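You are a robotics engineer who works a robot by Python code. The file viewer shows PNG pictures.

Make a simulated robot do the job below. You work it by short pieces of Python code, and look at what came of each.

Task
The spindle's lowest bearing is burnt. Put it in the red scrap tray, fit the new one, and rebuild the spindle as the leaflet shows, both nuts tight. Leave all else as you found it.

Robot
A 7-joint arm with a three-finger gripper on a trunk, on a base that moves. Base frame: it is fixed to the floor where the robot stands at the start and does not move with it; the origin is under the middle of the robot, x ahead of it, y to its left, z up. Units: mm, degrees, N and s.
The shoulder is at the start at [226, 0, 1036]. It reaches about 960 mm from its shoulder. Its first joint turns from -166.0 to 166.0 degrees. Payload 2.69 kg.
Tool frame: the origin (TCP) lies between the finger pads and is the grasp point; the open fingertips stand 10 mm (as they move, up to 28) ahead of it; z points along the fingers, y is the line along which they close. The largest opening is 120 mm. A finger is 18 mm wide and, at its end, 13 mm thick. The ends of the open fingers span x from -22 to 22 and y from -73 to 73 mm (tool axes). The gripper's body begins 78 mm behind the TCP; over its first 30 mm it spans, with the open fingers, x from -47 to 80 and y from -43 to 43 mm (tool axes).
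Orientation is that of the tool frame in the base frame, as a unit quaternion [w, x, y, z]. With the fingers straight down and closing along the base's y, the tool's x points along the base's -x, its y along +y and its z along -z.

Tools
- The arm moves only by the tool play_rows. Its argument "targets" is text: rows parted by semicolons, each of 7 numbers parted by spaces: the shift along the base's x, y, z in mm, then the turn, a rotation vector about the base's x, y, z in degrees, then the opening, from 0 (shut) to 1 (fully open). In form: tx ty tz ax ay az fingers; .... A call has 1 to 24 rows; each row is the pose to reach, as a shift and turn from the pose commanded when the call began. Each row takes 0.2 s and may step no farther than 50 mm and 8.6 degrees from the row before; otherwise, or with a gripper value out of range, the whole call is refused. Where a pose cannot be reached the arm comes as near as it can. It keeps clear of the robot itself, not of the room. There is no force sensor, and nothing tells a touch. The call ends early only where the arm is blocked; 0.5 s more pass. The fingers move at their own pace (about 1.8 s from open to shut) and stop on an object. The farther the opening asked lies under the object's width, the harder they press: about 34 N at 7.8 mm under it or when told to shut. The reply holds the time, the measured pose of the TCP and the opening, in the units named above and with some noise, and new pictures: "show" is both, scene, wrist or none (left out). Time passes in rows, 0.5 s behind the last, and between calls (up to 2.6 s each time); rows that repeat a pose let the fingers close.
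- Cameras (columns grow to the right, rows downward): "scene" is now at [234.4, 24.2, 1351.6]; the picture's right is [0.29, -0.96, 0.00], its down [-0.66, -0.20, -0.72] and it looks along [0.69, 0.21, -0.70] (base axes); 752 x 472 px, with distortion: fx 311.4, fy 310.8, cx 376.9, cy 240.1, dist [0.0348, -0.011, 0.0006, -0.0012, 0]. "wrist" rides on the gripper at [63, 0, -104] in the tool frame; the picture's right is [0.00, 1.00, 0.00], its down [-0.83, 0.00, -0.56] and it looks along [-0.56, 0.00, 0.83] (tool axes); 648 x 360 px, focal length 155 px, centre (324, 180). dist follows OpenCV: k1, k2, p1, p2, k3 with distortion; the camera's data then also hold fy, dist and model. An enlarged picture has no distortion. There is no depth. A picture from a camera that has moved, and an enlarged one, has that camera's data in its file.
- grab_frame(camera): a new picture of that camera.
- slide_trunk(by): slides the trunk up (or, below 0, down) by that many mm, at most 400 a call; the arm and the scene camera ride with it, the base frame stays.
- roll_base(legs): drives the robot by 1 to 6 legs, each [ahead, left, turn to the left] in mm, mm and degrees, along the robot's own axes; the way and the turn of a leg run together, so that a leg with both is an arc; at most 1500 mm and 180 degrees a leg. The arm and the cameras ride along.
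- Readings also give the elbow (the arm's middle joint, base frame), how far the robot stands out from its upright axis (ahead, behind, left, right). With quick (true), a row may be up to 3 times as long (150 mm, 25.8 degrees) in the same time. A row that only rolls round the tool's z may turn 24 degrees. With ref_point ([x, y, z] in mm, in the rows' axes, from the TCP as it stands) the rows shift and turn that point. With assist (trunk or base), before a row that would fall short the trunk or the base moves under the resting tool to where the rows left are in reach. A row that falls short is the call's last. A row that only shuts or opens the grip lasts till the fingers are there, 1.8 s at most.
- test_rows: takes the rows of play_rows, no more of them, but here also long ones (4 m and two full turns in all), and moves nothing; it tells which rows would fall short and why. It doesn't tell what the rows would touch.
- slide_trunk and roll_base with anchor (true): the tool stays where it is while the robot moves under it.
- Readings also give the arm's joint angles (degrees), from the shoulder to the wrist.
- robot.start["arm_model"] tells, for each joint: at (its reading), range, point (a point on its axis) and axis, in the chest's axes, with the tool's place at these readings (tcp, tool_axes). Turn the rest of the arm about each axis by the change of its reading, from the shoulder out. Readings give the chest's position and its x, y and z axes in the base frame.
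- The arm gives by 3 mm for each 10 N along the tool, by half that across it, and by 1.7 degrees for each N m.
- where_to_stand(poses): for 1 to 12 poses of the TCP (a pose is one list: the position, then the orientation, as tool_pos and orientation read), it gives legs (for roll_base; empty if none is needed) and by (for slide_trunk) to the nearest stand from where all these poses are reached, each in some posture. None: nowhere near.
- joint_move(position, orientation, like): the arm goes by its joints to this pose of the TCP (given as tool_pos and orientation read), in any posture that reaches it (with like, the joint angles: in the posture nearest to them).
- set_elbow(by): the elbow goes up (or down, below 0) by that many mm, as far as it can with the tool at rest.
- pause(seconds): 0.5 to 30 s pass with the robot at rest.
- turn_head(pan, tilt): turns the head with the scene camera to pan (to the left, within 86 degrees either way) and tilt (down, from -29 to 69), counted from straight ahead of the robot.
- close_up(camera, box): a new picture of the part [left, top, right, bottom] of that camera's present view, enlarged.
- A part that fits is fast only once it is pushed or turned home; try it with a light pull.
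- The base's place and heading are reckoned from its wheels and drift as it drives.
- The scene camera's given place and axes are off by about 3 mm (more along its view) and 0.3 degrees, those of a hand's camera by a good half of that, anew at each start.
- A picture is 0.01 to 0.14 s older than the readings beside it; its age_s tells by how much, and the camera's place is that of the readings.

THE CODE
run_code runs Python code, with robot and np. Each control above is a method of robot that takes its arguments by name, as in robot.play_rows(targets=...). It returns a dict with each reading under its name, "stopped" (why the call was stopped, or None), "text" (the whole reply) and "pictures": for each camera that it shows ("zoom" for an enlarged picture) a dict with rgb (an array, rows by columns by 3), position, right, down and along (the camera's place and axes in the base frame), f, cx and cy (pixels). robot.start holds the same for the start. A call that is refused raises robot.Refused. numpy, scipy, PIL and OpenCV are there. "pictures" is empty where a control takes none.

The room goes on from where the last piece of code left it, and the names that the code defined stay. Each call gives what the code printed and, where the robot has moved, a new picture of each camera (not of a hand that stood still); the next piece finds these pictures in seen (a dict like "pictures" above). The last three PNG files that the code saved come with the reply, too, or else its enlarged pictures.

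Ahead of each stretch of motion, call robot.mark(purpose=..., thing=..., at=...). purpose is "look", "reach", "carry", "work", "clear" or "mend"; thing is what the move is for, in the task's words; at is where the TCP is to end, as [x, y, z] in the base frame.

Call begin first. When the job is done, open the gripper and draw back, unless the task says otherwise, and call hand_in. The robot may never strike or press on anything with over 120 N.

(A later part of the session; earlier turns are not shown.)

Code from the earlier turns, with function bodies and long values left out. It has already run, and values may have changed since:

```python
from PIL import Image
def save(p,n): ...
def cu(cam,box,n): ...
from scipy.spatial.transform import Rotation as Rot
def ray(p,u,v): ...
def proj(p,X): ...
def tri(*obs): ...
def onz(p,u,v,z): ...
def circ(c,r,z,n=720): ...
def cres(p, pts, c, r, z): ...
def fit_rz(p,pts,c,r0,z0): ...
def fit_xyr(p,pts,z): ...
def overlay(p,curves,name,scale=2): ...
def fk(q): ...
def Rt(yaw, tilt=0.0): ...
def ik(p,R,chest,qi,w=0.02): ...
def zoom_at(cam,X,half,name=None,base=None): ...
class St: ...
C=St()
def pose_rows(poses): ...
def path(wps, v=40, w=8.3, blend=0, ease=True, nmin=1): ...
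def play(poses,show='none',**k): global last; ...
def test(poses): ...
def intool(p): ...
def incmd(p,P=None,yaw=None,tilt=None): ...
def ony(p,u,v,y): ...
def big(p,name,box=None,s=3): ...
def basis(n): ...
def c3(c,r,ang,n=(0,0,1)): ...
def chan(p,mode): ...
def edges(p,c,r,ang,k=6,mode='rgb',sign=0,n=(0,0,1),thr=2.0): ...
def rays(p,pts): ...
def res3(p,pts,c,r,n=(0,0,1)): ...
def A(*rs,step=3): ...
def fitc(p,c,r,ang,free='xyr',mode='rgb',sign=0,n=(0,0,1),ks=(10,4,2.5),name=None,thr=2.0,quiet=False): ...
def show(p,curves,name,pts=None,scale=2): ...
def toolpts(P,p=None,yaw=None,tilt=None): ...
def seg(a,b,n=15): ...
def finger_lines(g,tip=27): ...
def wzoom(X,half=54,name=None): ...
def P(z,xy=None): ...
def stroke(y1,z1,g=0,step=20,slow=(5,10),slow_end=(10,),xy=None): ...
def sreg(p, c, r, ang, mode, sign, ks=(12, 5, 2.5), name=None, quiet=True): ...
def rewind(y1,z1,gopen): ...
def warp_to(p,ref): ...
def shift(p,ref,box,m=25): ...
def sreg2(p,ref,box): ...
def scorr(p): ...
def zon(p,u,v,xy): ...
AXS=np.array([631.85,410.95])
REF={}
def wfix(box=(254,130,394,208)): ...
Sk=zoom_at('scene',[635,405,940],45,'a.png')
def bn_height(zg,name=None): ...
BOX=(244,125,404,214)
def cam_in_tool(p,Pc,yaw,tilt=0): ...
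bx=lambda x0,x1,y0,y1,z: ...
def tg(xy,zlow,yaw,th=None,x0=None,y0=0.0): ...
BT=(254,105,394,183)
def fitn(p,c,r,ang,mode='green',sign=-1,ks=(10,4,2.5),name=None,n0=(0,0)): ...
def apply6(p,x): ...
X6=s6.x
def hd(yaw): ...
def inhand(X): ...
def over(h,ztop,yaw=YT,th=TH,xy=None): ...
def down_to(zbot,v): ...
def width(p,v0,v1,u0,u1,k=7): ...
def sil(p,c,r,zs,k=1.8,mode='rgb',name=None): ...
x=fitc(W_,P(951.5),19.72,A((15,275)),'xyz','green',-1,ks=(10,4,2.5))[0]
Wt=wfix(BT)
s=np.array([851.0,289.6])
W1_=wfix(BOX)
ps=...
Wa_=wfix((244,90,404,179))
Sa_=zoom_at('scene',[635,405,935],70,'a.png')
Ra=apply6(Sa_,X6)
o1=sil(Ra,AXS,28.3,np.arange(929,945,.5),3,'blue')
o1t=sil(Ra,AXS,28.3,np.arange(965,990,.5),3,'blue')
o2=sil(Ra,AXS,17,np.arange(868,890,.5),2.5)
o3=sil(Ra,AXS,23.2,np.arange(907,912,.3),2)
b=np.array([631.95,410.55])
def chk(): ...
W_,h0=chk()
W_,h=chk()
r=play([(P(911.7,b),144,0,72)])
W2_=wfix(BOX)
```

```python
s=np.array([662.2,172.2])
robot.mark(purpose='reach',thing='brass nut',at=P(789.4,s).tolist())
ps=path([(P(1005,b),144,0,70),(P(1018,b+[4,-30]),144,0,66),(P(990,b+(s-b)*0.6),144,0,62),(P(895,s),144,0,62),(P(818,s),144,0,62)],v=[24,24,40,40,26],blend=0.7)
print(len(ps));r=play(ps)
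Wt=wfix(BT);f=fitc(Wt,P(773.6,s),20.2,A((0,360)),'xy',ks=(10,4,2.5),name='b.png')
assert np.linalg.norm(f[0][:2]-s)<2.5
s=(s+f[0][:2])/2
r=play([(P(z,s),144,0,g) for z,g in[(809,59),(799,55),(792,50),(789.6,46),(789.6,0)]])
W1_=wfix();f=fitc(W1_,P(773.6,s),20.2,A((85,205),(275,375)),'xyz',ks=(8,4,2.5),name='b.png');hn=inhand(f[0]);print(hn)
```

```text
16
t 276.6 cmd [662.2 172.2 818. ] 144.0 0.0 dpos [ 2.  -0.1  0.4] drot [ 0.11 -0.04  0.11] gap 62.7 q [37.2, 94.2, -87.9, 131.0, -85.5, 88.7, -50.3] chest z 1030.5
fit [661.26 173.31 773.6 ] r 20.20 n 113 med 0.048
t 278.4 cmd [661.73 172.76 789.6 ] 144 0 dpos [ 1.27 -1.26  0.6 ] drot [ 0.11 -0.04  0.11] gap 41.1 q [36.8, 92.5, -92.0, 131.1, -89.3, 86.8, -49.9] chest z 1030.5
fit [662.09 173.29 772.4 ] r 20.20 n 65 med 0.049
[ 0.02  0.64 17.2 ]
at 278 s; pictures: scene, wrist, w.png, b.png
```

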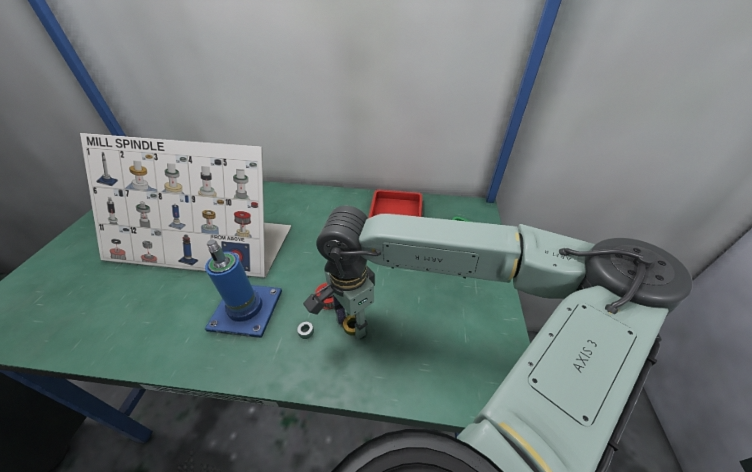

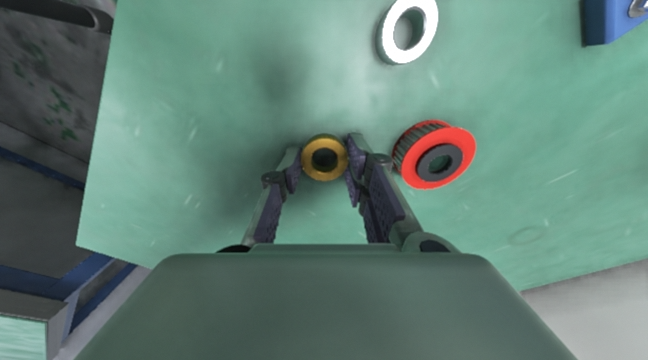

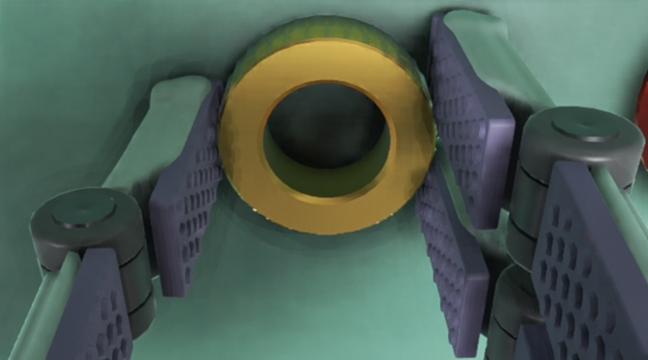

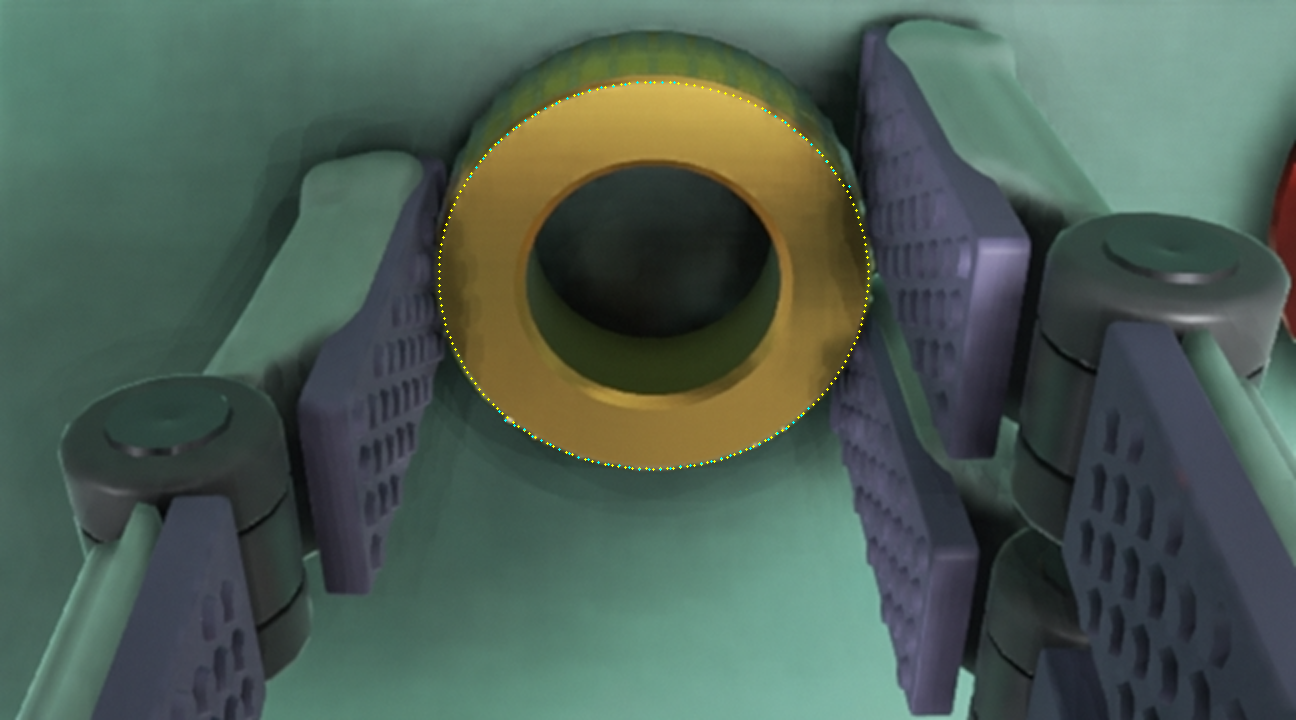

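```python
robot.mark(purpose='carry',thing='brass nut',at=P(953).tolist())
b=np.array([632.4,411.1]);up=P(1005,b)
ps=path([(P(880,s),150,0,0),(P(1012,s+(b-s)*0.55),215,0,0),(up+[4,-30,16],252,0,0),(up+[0,0,10],260,0,0),(up,260,0,0)],v=[30,40,38,18,8],blend=0.8)
print(len(ps));r=play(ps)
Wa_=wfix((254,120,394,198))
fa=fitc(Wa_,P(988.7),20.2,A((200,320),(30,130)),'xy',ks=(8,4,2.5))
fb=fitc(Wa_,P(968.7),6.38,A((10,150)),'xy',ks=(8,3),name='b.png')
Sa_=zoom_at('scene',[635,405,970],45,'a.png');Ra=apply6(Sa_,X6)
big(Sa_,'a.png',s=2)
```

```text
20
t 282.8 cmd [ 632.4  411.1 1005. ] 260.0 0.0 dpos [ 1.  -0.3 -0.1] drot [-0.24  0.1   0.02] gap 41.1 q [-6.1, 105.5, -73.4, 93.2, -72.8, 105.3, -156.0] chest z 1030.7
fit [631.73 410.92 988.7 ] r 20.20 n 72 med 0.120
fit [632.48 411.32 968.7 ] r 6.38 n 45 med 0.093
at 283 s; pictures: scene, wrist, w.png, b.png, a.png
```

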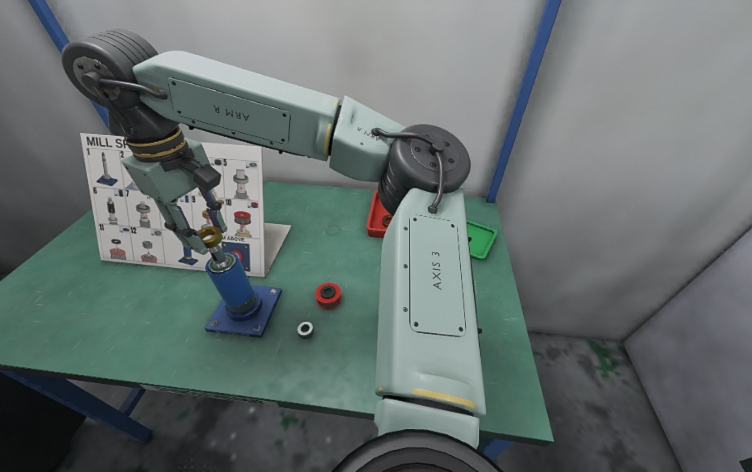

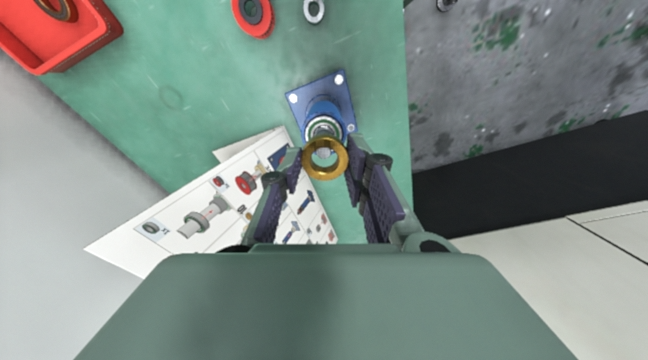

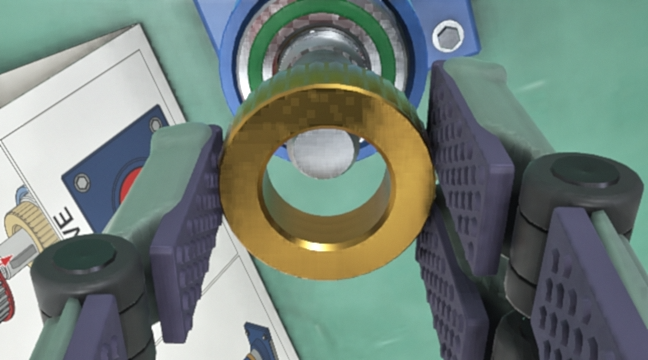

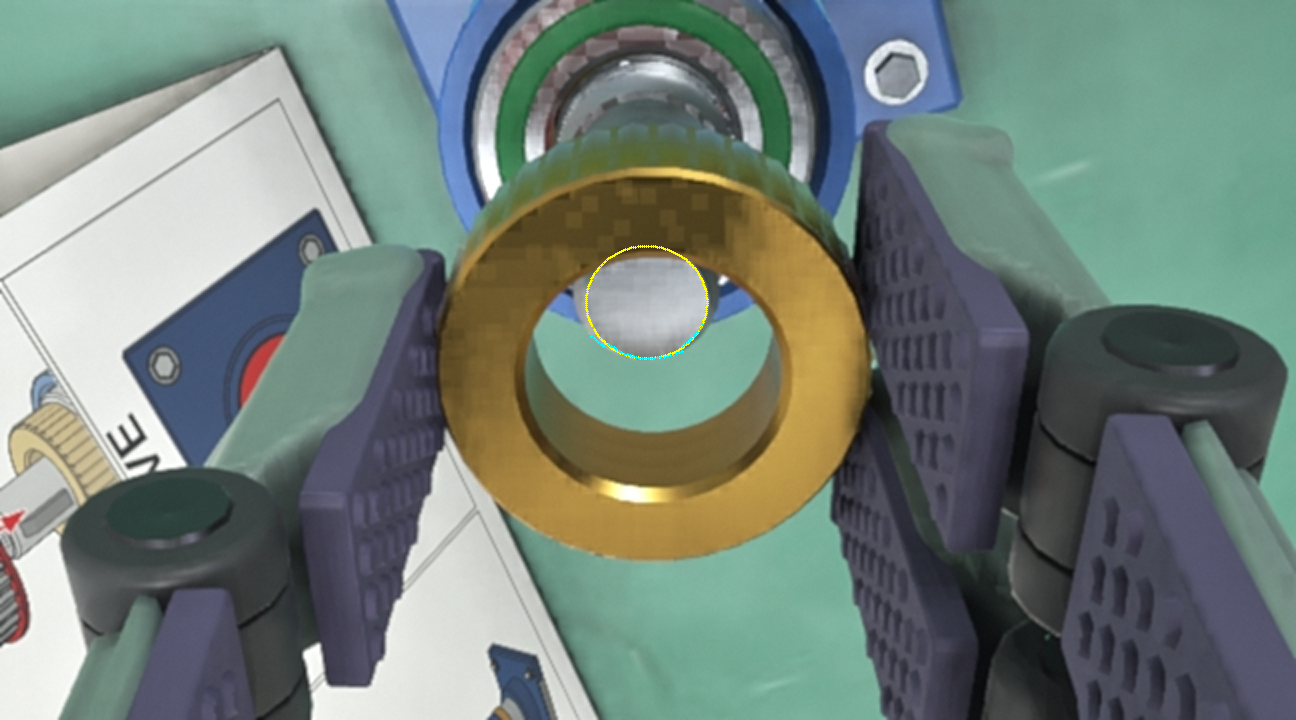

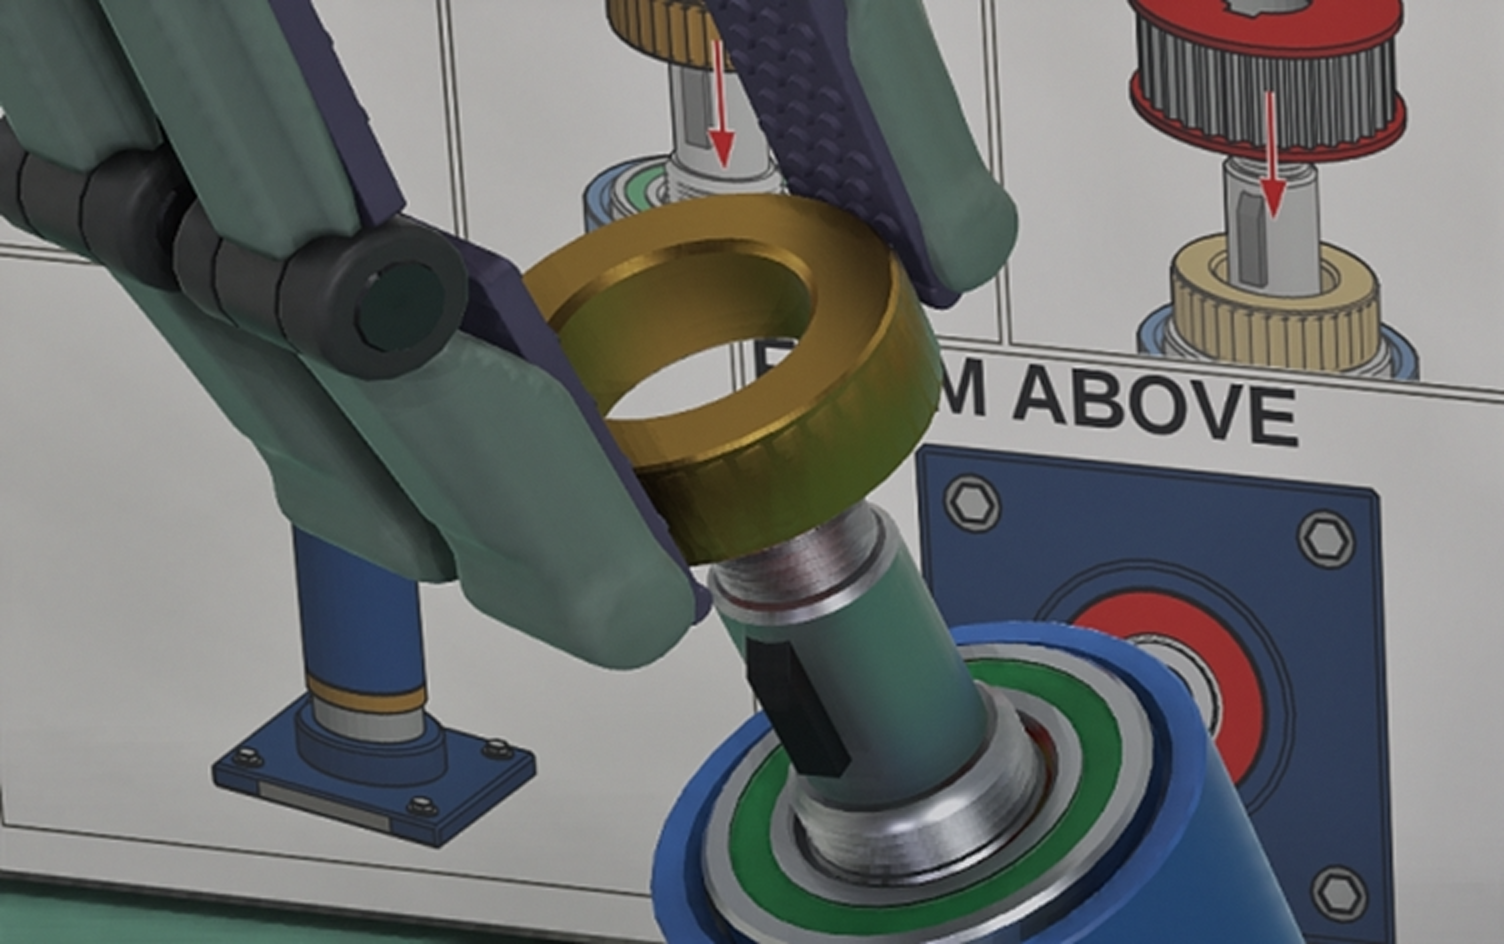

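```python
b=np.array([632.8,411.35])
r=play(path([(P(998,b),260,0,0),(P(972,b),260,0,0)],v=[7,7]))
W_=wfix((254,120,394,198))
fa=fitc(W_,P(955.7,b-[.67,.18]),20.2,A((200,320),(30,50),(110,130)),'xy',ks=(8,4,2.5));fb=fitc(W_,P(968.7),6.38,A((0,360)),'xyz',ks=(10,3));save(W_,'b.png')
assert r['tool_pos'][2]-C.p[2]<3
r=play(path([(P(957,b),260,0,0),(P(952,b),260,0,0)],v=[6,3]))
zb=bn_height(937.5,'a.png');print('nut top',zb)
W_=wfix();fb=fitc(W_,P(967),6.38,A((0,360)),'xyz',ks=(12,5,3))
```

```text
t 284.3 cmd [632.8  411.35 972.  ] 260.0 0.0 dpos [ 1.3   0.55 -0.2 ] drot [-0.24  0.1  -0.07] gap 41.1 q [-5.4, 103.0, -75.6, 95.9, -75.0, 102.9, -155.3] chest z 1030.7
fit [632.1  411.25 955.7 ] r 20.20 n 52 med 0.046
fit [632.06 410.84 968.39] r 6.38 n 116 med 0.027
t 285.6 cmd [632.8  411.35 952.  ] 260.0 0.0 dpos [2.   0.35 3.7 ] drot [-0.32  0.03 -0.07] gap 41.1 q [-5.0, 101.7, -76.9, 97.2, -76.3, 101.6, -155.0] chest z 1030.9
nut top 937.3255657633931
fit [631.99 411.34 965.2 ] r 6.38 n 117 med 0.030
at 286 s; pictures: scene, wrist, b.png, a.png, w.png
```

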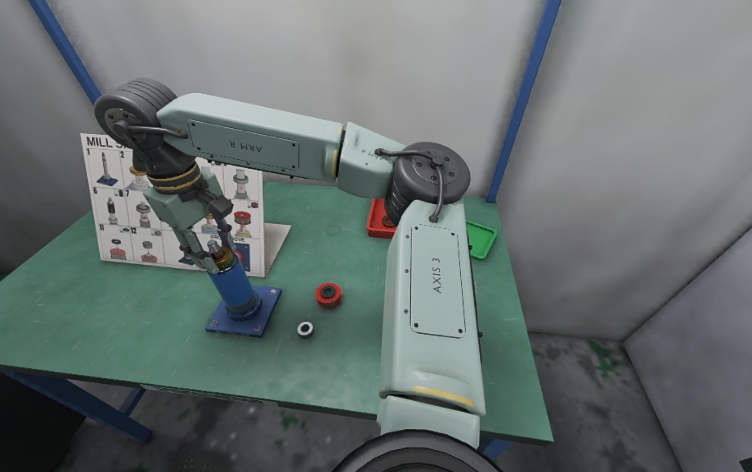

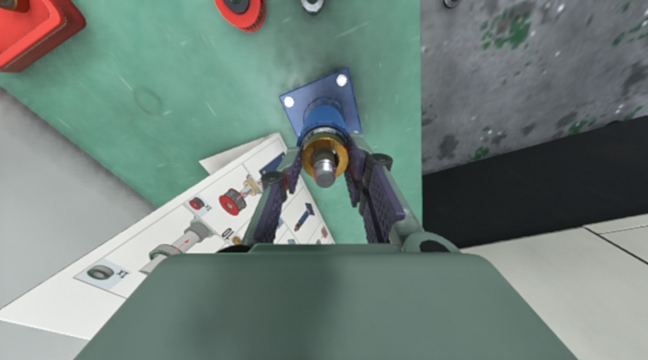

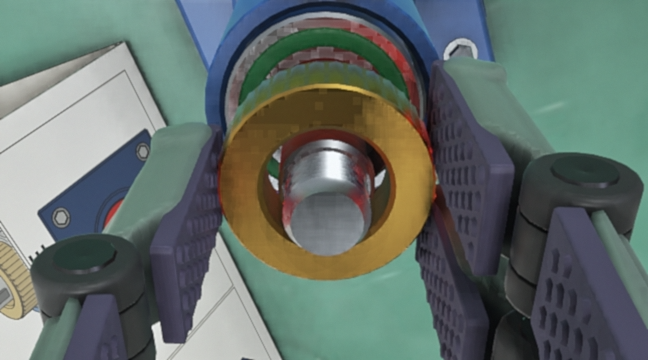

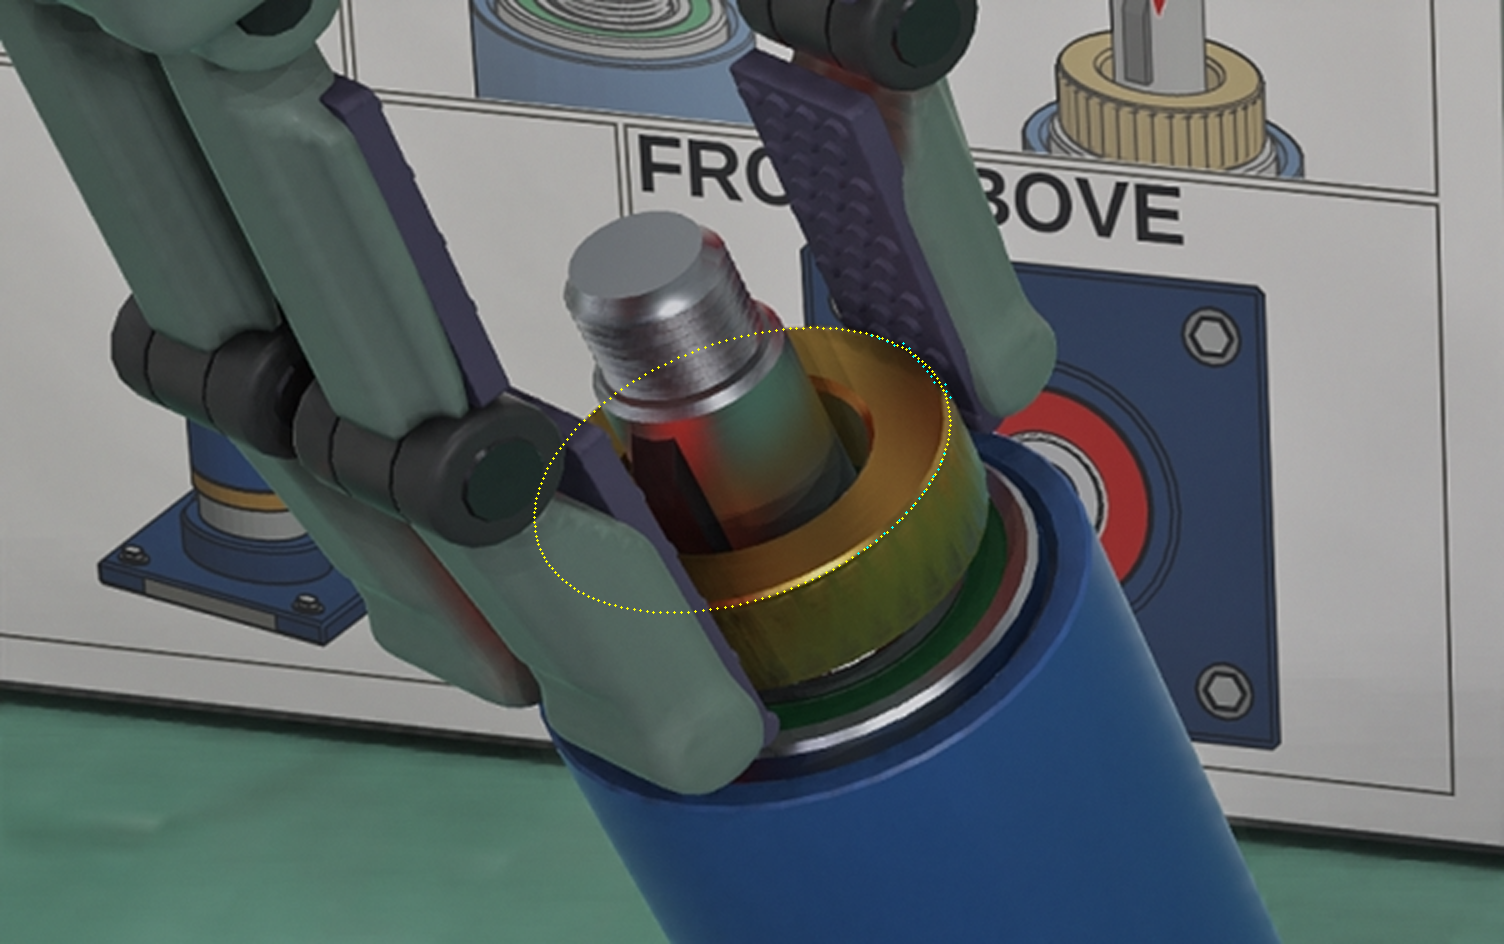

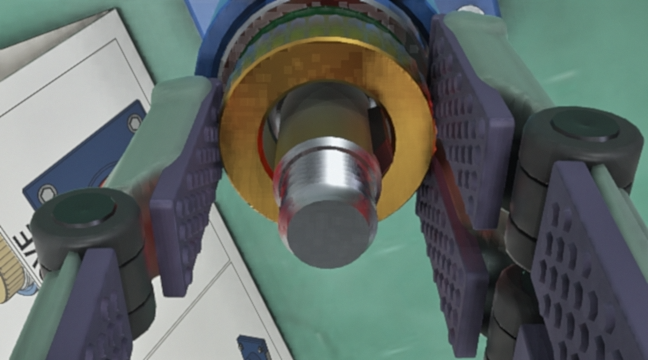

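```python
robot.mark(purpose='work',thing='brass nut',at=P(947.5).tolist())
AXC=np.array([632.0,411.0])
def ecc(ps,d): return [(np.r_[AXC-d*hd(y)[1],p[2]],y,t,g) for p,y,t,g in ps]
ps=ecc(stroke(-65,951.9,step=18,slow=(4,8,12)),0.5)
try: r=play(ps)
except robot.Refused as e_:
    print('refused',e_);r=play(ps,quick=True)
W_=wfix();fb=fitc(W_,P(966.5),6.38,A((0,360)),'xyz',ks=(12,5,3));save(W_,'b.png')
def rewind2(y1,z1,gopen,zrel=None):
    p0=C.p.copy()
    if zrel is not None: p0[2]=zrel
    ps=[(p0,C.yaw,0,0)] if zrel is not None else []
    ps+=[(p0,C.yaw,0,gopen)]
    z0=C.p[2];C.p[2]=p0[2];st=stroke(y1,z1,g=gopen,step=23.5,slow=(12,),slow_end=(12,));C.p[2]=z0
    st.append((P(z1),y1,0,0));return ps+ecc(st,ECC)
ECC=0.5
r=play(rewind2(260,952.0,51,953.3))
zb=bn_height(936,'a.png');print('nut top',zb)
```

```text
t 290.2 cmd [632.45 411.21 951.9 ] -65.0 0 dpos [1.25 1.49 2.3 ] drot [-0.16 -0.04  0.07] gap 41.1 q [-3.2, 112.7, -86.1, 97.4, -67.0, 90.9, 166.5] chest z 1029.7
fit [631.73 410.94 966.41] r 6.38 n 115 med 0.029
t 294.8 cmd [632.49 410.91 952.  ] 260 0 dpos [2.81 0.79 0.2 ] drot [ 0.03  0.32 -0.14] gap 41.1 q [-4.9, 100.8, -76.5, 97.7, -77.1, 101.6, -154.7] chest z 1032.4
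nut top 936.0423197330434
at 295 s; pictures: scene, wrist, w.png, b.png, a.png
```

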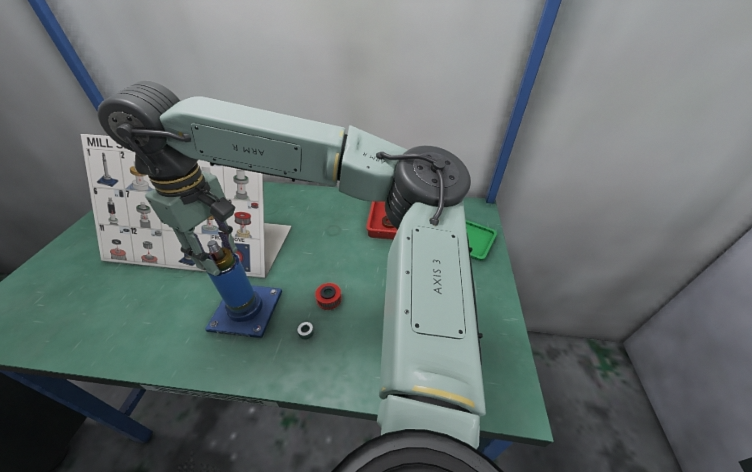

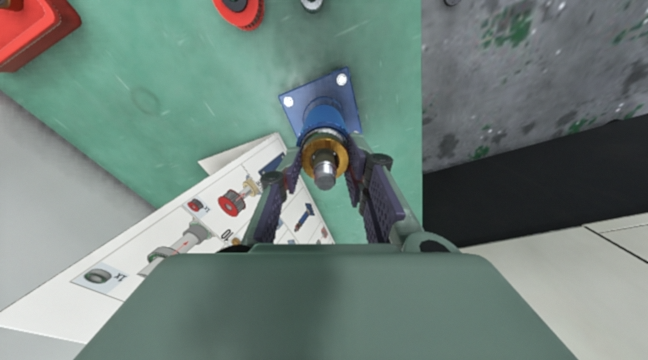

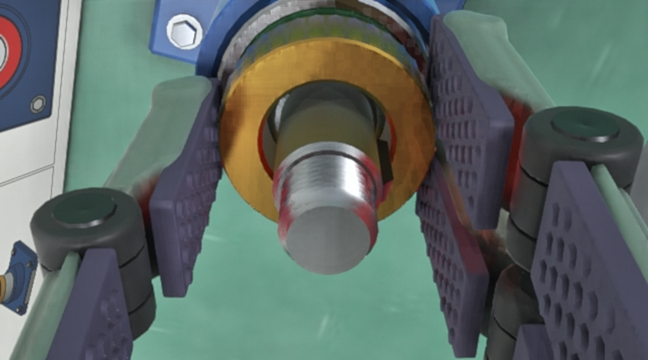

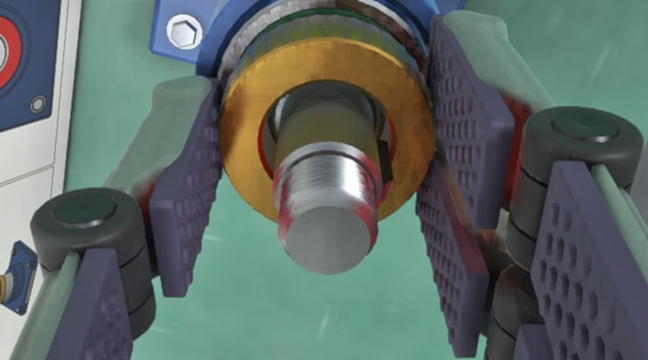

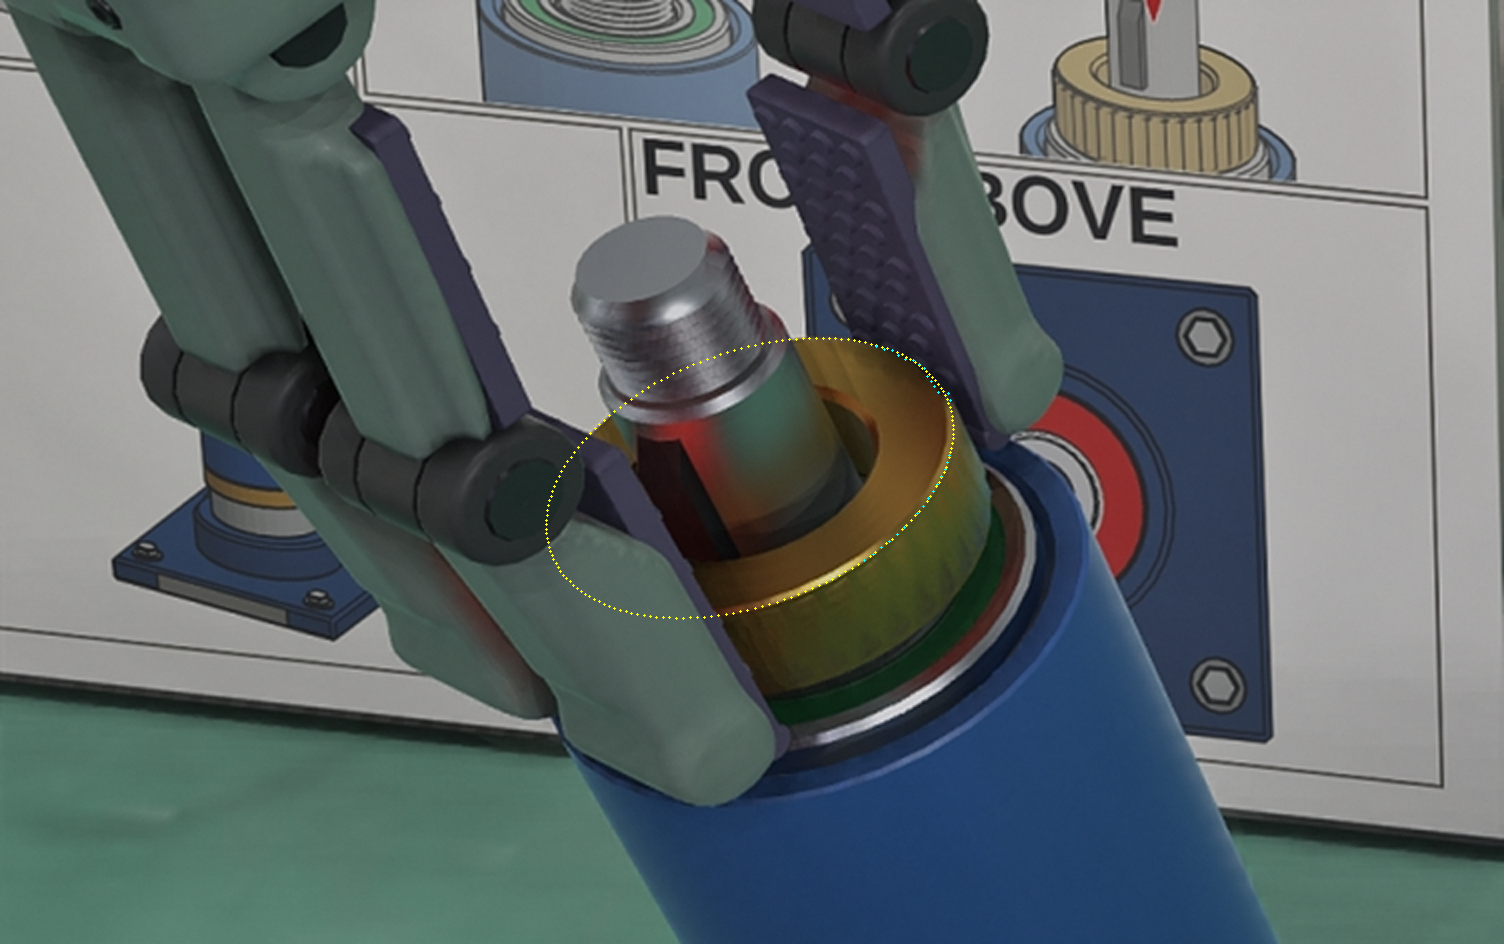

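```python
for k in(2,3,4):
    z0=C.p[2]
    r=play(ecc(stroke(-65,z0-1.5,slow=(10,)),ECC))
    r=play(rewind2(260,z0-1.35,51))
    z2=bn_height(zb-1.35,'a.png');print('after',k,z2);d=zb-z2;zb=z2
    if d<0.9: break
```

```text
t 298.8 cmd [632.45 411.21 950.5 ] -65.0 0 dpos [1.55 0.19 0.2 ] drot [-0.1   0.06 -0.09] gap 41.1 q [-3.1, 114.2, -87.6, 97.4, -65.5, 89.2, 165.9] chest z 1029.3
t 303.6 cmd [632.49 410.91 950.65] 260 0 dpos [ 1.41 -0.01  0.45] drot [ 0.1   0.24 -0.23] gap 41.1 q [-4.6, 101.9, -77.5, 97.7, -76.1, 100.5, -154.9] chest z 1030.8
after 2 934.6819357700501
t 307.8 cmd [632.45 411.21 949.15] -65.0 0 dpos [ 1.55 -0.51  0.25] drot [-0.13  0.22 -0.25] gap 41.1 q [-3.1, 112.7, -86.5, 97.5, -66.9, 90.3, 166.7] chest z 1029.0
t 313.0 cmd [632.49 410.91 949.3 ] 260 0 dpos [ 1.11  0.69 -0.1 ] drot [ 0.09  0.07 -0.14] gap 41.1 q [-4.7, 100.9, -76.7, 98.0, -77.1, 101.2, -154.6] chest z 1029.3
after 3 933.3368639719698
t 317.0 cmd [632.45 411.21 947.8 ] -65.0 0 dpos [ 1.15  1.29 -0.3 ] drot [ 0.06  0.1  -0.19] gap 40.5 q [-2.9, 114.8, -88.5, 97.9, -65.1, 88.0, 165.8] chest z 1029.1
t 321.7 cmd [632.49 410.91 947.95] 260 0 dpos [ 1.01  2.09 -0.05] drot [-0.06  0.25  0.02] gap 40.5 q [-5.0, 100.0, -76.1, 97.8, -77.8, 102.1, -154.7] chest z 1029.9
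after 4 932.0502915925218
at 322 s; pictures: scene, wrist, a.png
```

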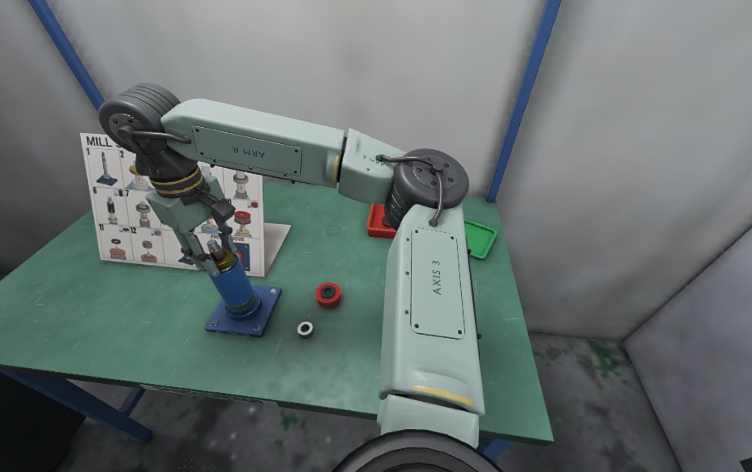

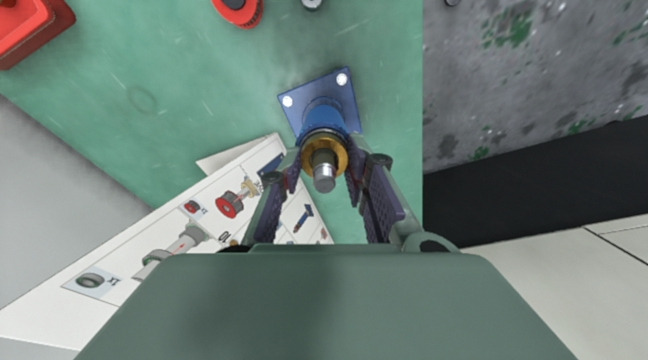

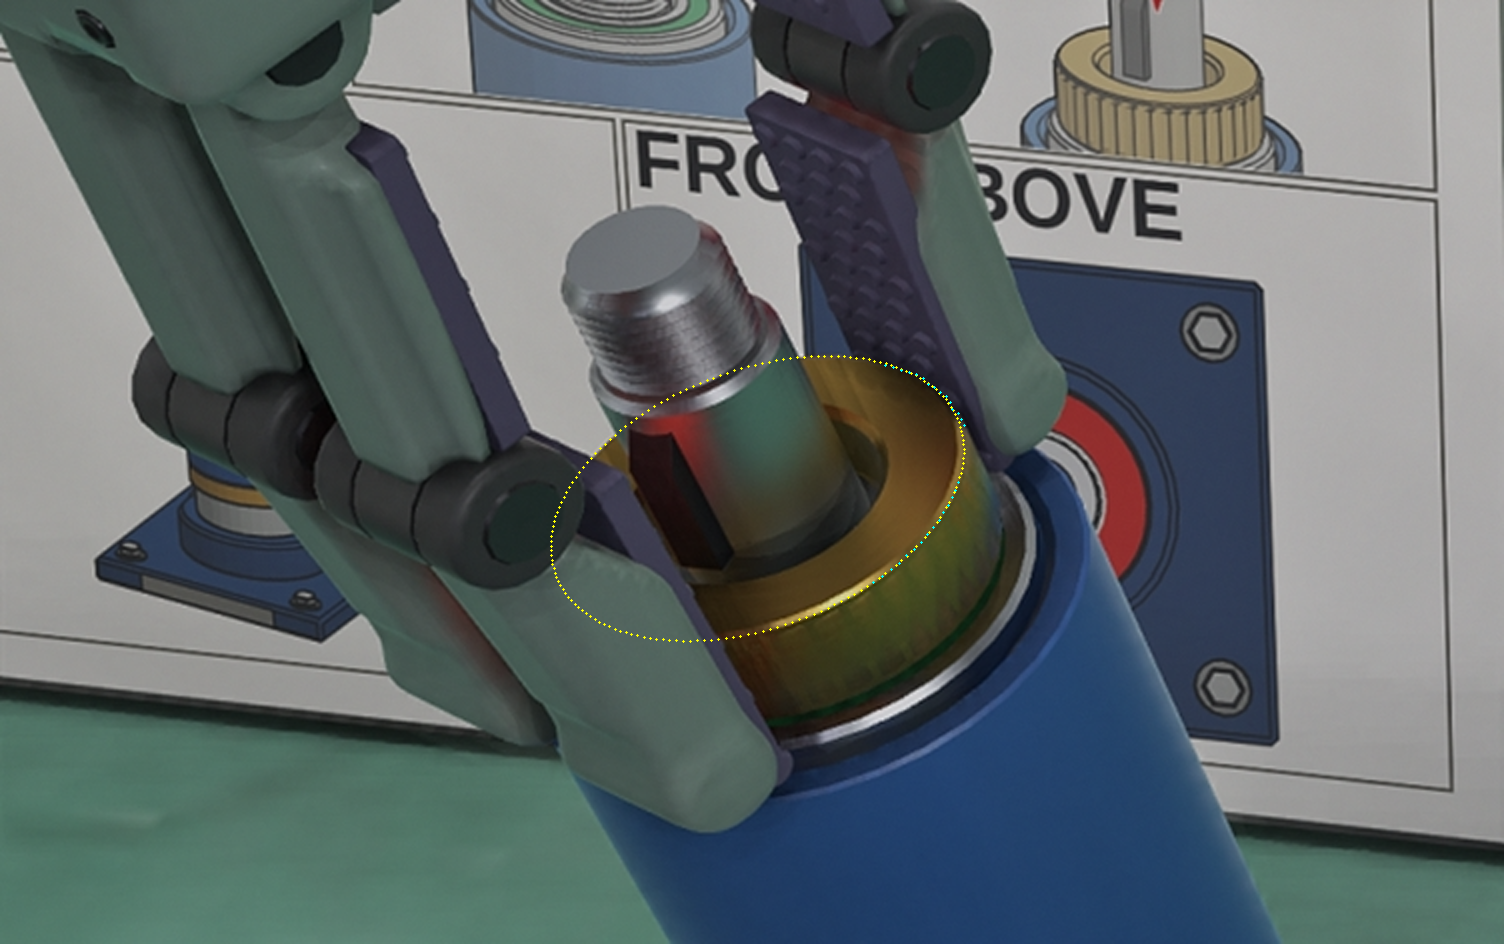

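```python
def lag():
    q=last['orientation'];Rm=Rot.from_quat([q[1],q[2],q[3],q[0]]).as_matrix()
    return Rot.from_matrix(Rm@Rt(C.yaw,C.tilt).T).as_rotvec(degrees=True)[2]
KP=[wfix()]
r=play(ecc(stroke(130,947.4,step=15,slow=(8,),slow_end=(8,)),ECC));KP.append(wfix())
for i in range(4):
    if lag()>0.7: break
    y=C.yaw
    r=play(ecc([(P(947.3),y-d,0,0) for d in(6,12,18,24)],ECC));KP.append(wfix())
print('lag',lag())
Image.fromarray(np.vstack([np.asarray(k['rgb'])[0:90,180:470] for k in KP]).astype(np.uint8)).resize((870,270*len(KP))).save('a.png')
```

```text
t 324.1 cmd [631.62 410.68 947.4 ] 130.0 0 dpos [1.88 1.52 0.  ] drot [ 0.06 -0.15  0.46] gap 40.6 q [-3.3, 109.4, -84.0, 98.2, -70.1, 92.9, -27.5] chest z 1029.4
t 325.3 cmd [631.52 410.86 947.3 ] 106.0 0 dpos [ 1.98  0.74 -0.5 ] drot [-0.18  0.14  0.42] gap 40.7 q [-3.1, 111.9, -86.1, 98.0, -67.7, 90.7, -4.4] chest z 1029.4
t 326.5 cmd [631.5  411.07 947.3 ] 82.0 0 dpos [ 2.1   0.83 -0.4 ] drot [ 0.24 -0.1  -0.11] gap 41.3 q [-3.1, 110.8, -85.4, 98.3, -68.9, 91.2, 20.6] chest z 1032.0
t 327.7 cmd [631.58 411.26 947.3 ] 58.0 0 dpos [3.52 1.64 0.1 ] drot [ 0.28 -0.5   0.98] gap 40.3 q [-3.2, 110.2, -84.7, 98.2, -69.7, 91.9, 43.8] chest z 1030.1
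lag 0.977807467674304
at 328 s; pictures: scene, wrist, w.png, a.png
```

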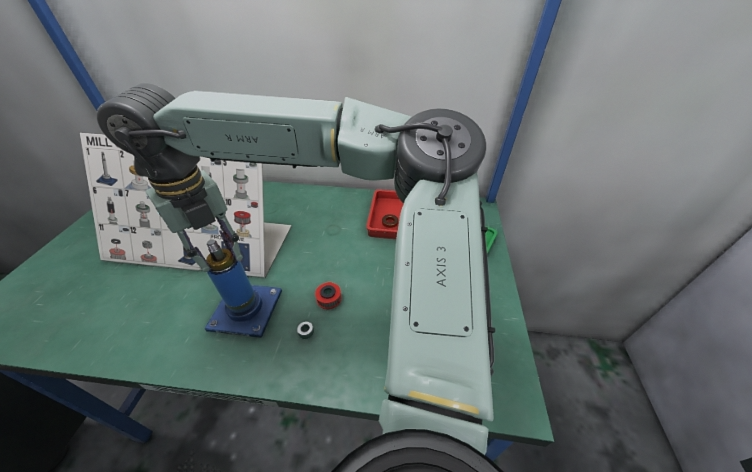

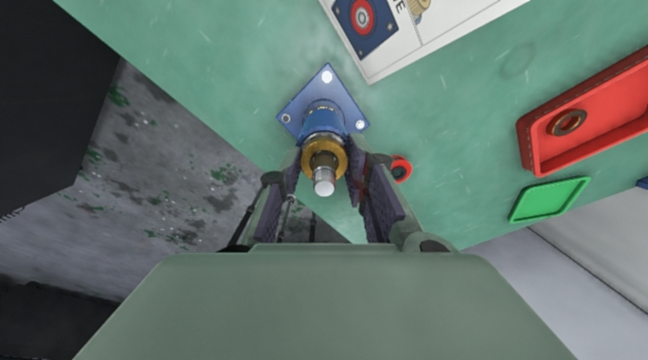

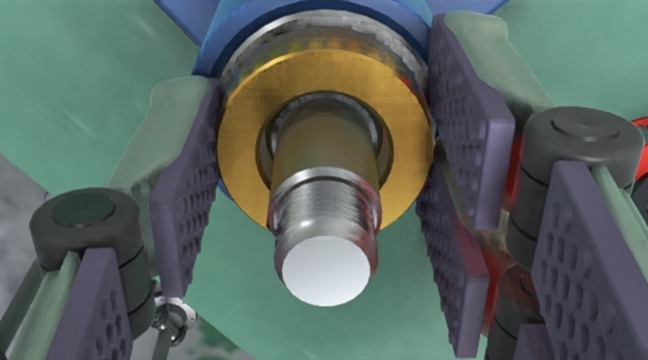

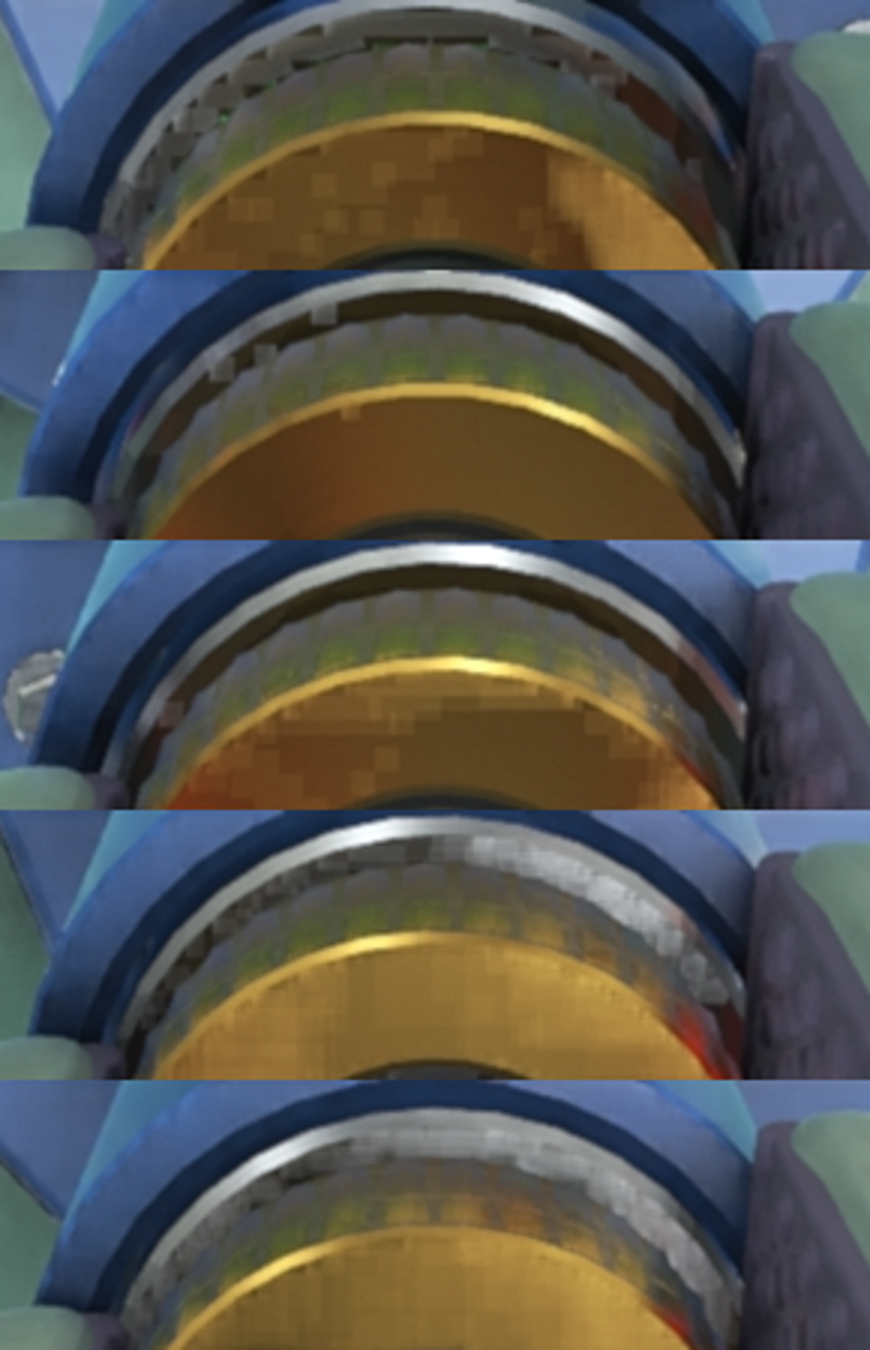

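```python
robot.mark(purpose='clear',thing='brass nut',at=P(1010).tolist())
b=C.p[:2].copy()
r=play([(C.p.copy(),C.yaw+1,0,0),(C.p.copy(),C.yaw+1,0,54)])
Wn_=wfix()
s=np.array([712.0,250.0])
robot.mark(purpose='reach',thing='pulley with its washer',at=P(786.6,s).tolist())
ps=path([(P(1005,b),66,0,58),(P(1018,b+[12,-26]),78,0,64),(P(985,b+(s-b)*0.65),116,0,72),(P(900,s),144,0,76),(P(826,s),144,0,76)],v=[22,24,40,38,26],blend=0.7)
print(len(ps));r=play(ps)
Wt=wfix(BT);f=fitc(Wt,P(783,s),27.5,A((0,360)),'xy','red',-1,ks=(10,4,2.5));fw_=fitc(Wt,P(787.5,s),16.6,A((0,360)),'xy','red',1,ks=(10,4,2.5),name='b.png')
Sk_n=zoom_at('scene',[635,405,940],45,'a.png')
for S_ in(Sk,Sk_n):
    R_=sreg(S_,P(968.7),6.38,A((0,360)),'rgb',0,ks=(14,6,3))
    fitc(R_,P(931.5),20.65,A((0,360)),'zr',ks=(10,4,2.5));fitc(R_,P(931.5),20.65,A((-110,0)),'z',ks=(10,4,2.5));fitc(R_,P(915),28.5,A((130,350)),'zr',ks=(8,4,2.5))
Image.fromarray(np.vstack([np.asarray(k['rgb'])[0:90,180:470] for k in (REF['bnut0'],Wn_)]).astype(np.uint8)).resize((870,540)).save('c.png')
```

```text
t 328.3 cmd [631.58 411.26 947.3 ] 59.0 0 dpos [1.32 0.44 0.9 ] drot [ 0.1   0.06 -0.08] gap 54.0 q [-3.3, 110.1, -84.6, 98.0, -69.4, 92.1, 43.7] chest z 1030.1
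16
t 332.0 cmd [712. 250. 826.] 144.0 0.0 dpos [ 1.5  3.  -0.6] drot [-0.04  0.25  0.11] gap 76.1 q [23.1, 91.2, -86.0, 114.8, -87.1, 93.1, -52.4] chest z 1030.6
fit [712.27 249.69 783.  ] r 27.50 n 120 med 0.057
fit [711.91 249.21 787.5 ] r 16.60 n 120 med 0.054
fit [631.85 410.95 931.49] r 20.65 n 106 med 0.059
fit [631.85 410.95 931.5 ] r 20.65 n 31 med 0.041
fit [631.85 410.95 915.05] r 28.52 n 70 med 0.033
fit [631.85 410.95 931.46] r 20.65 n 99 med 0.041
fit [631.85 410.95 931.47] r 20.65 n 28 med 0.031
fit [631.85 410.95 914.72] r 28.56 n 73 med 0.041
at 332 s; pictures: scene, wrist, b.png, a.png, c.png
```

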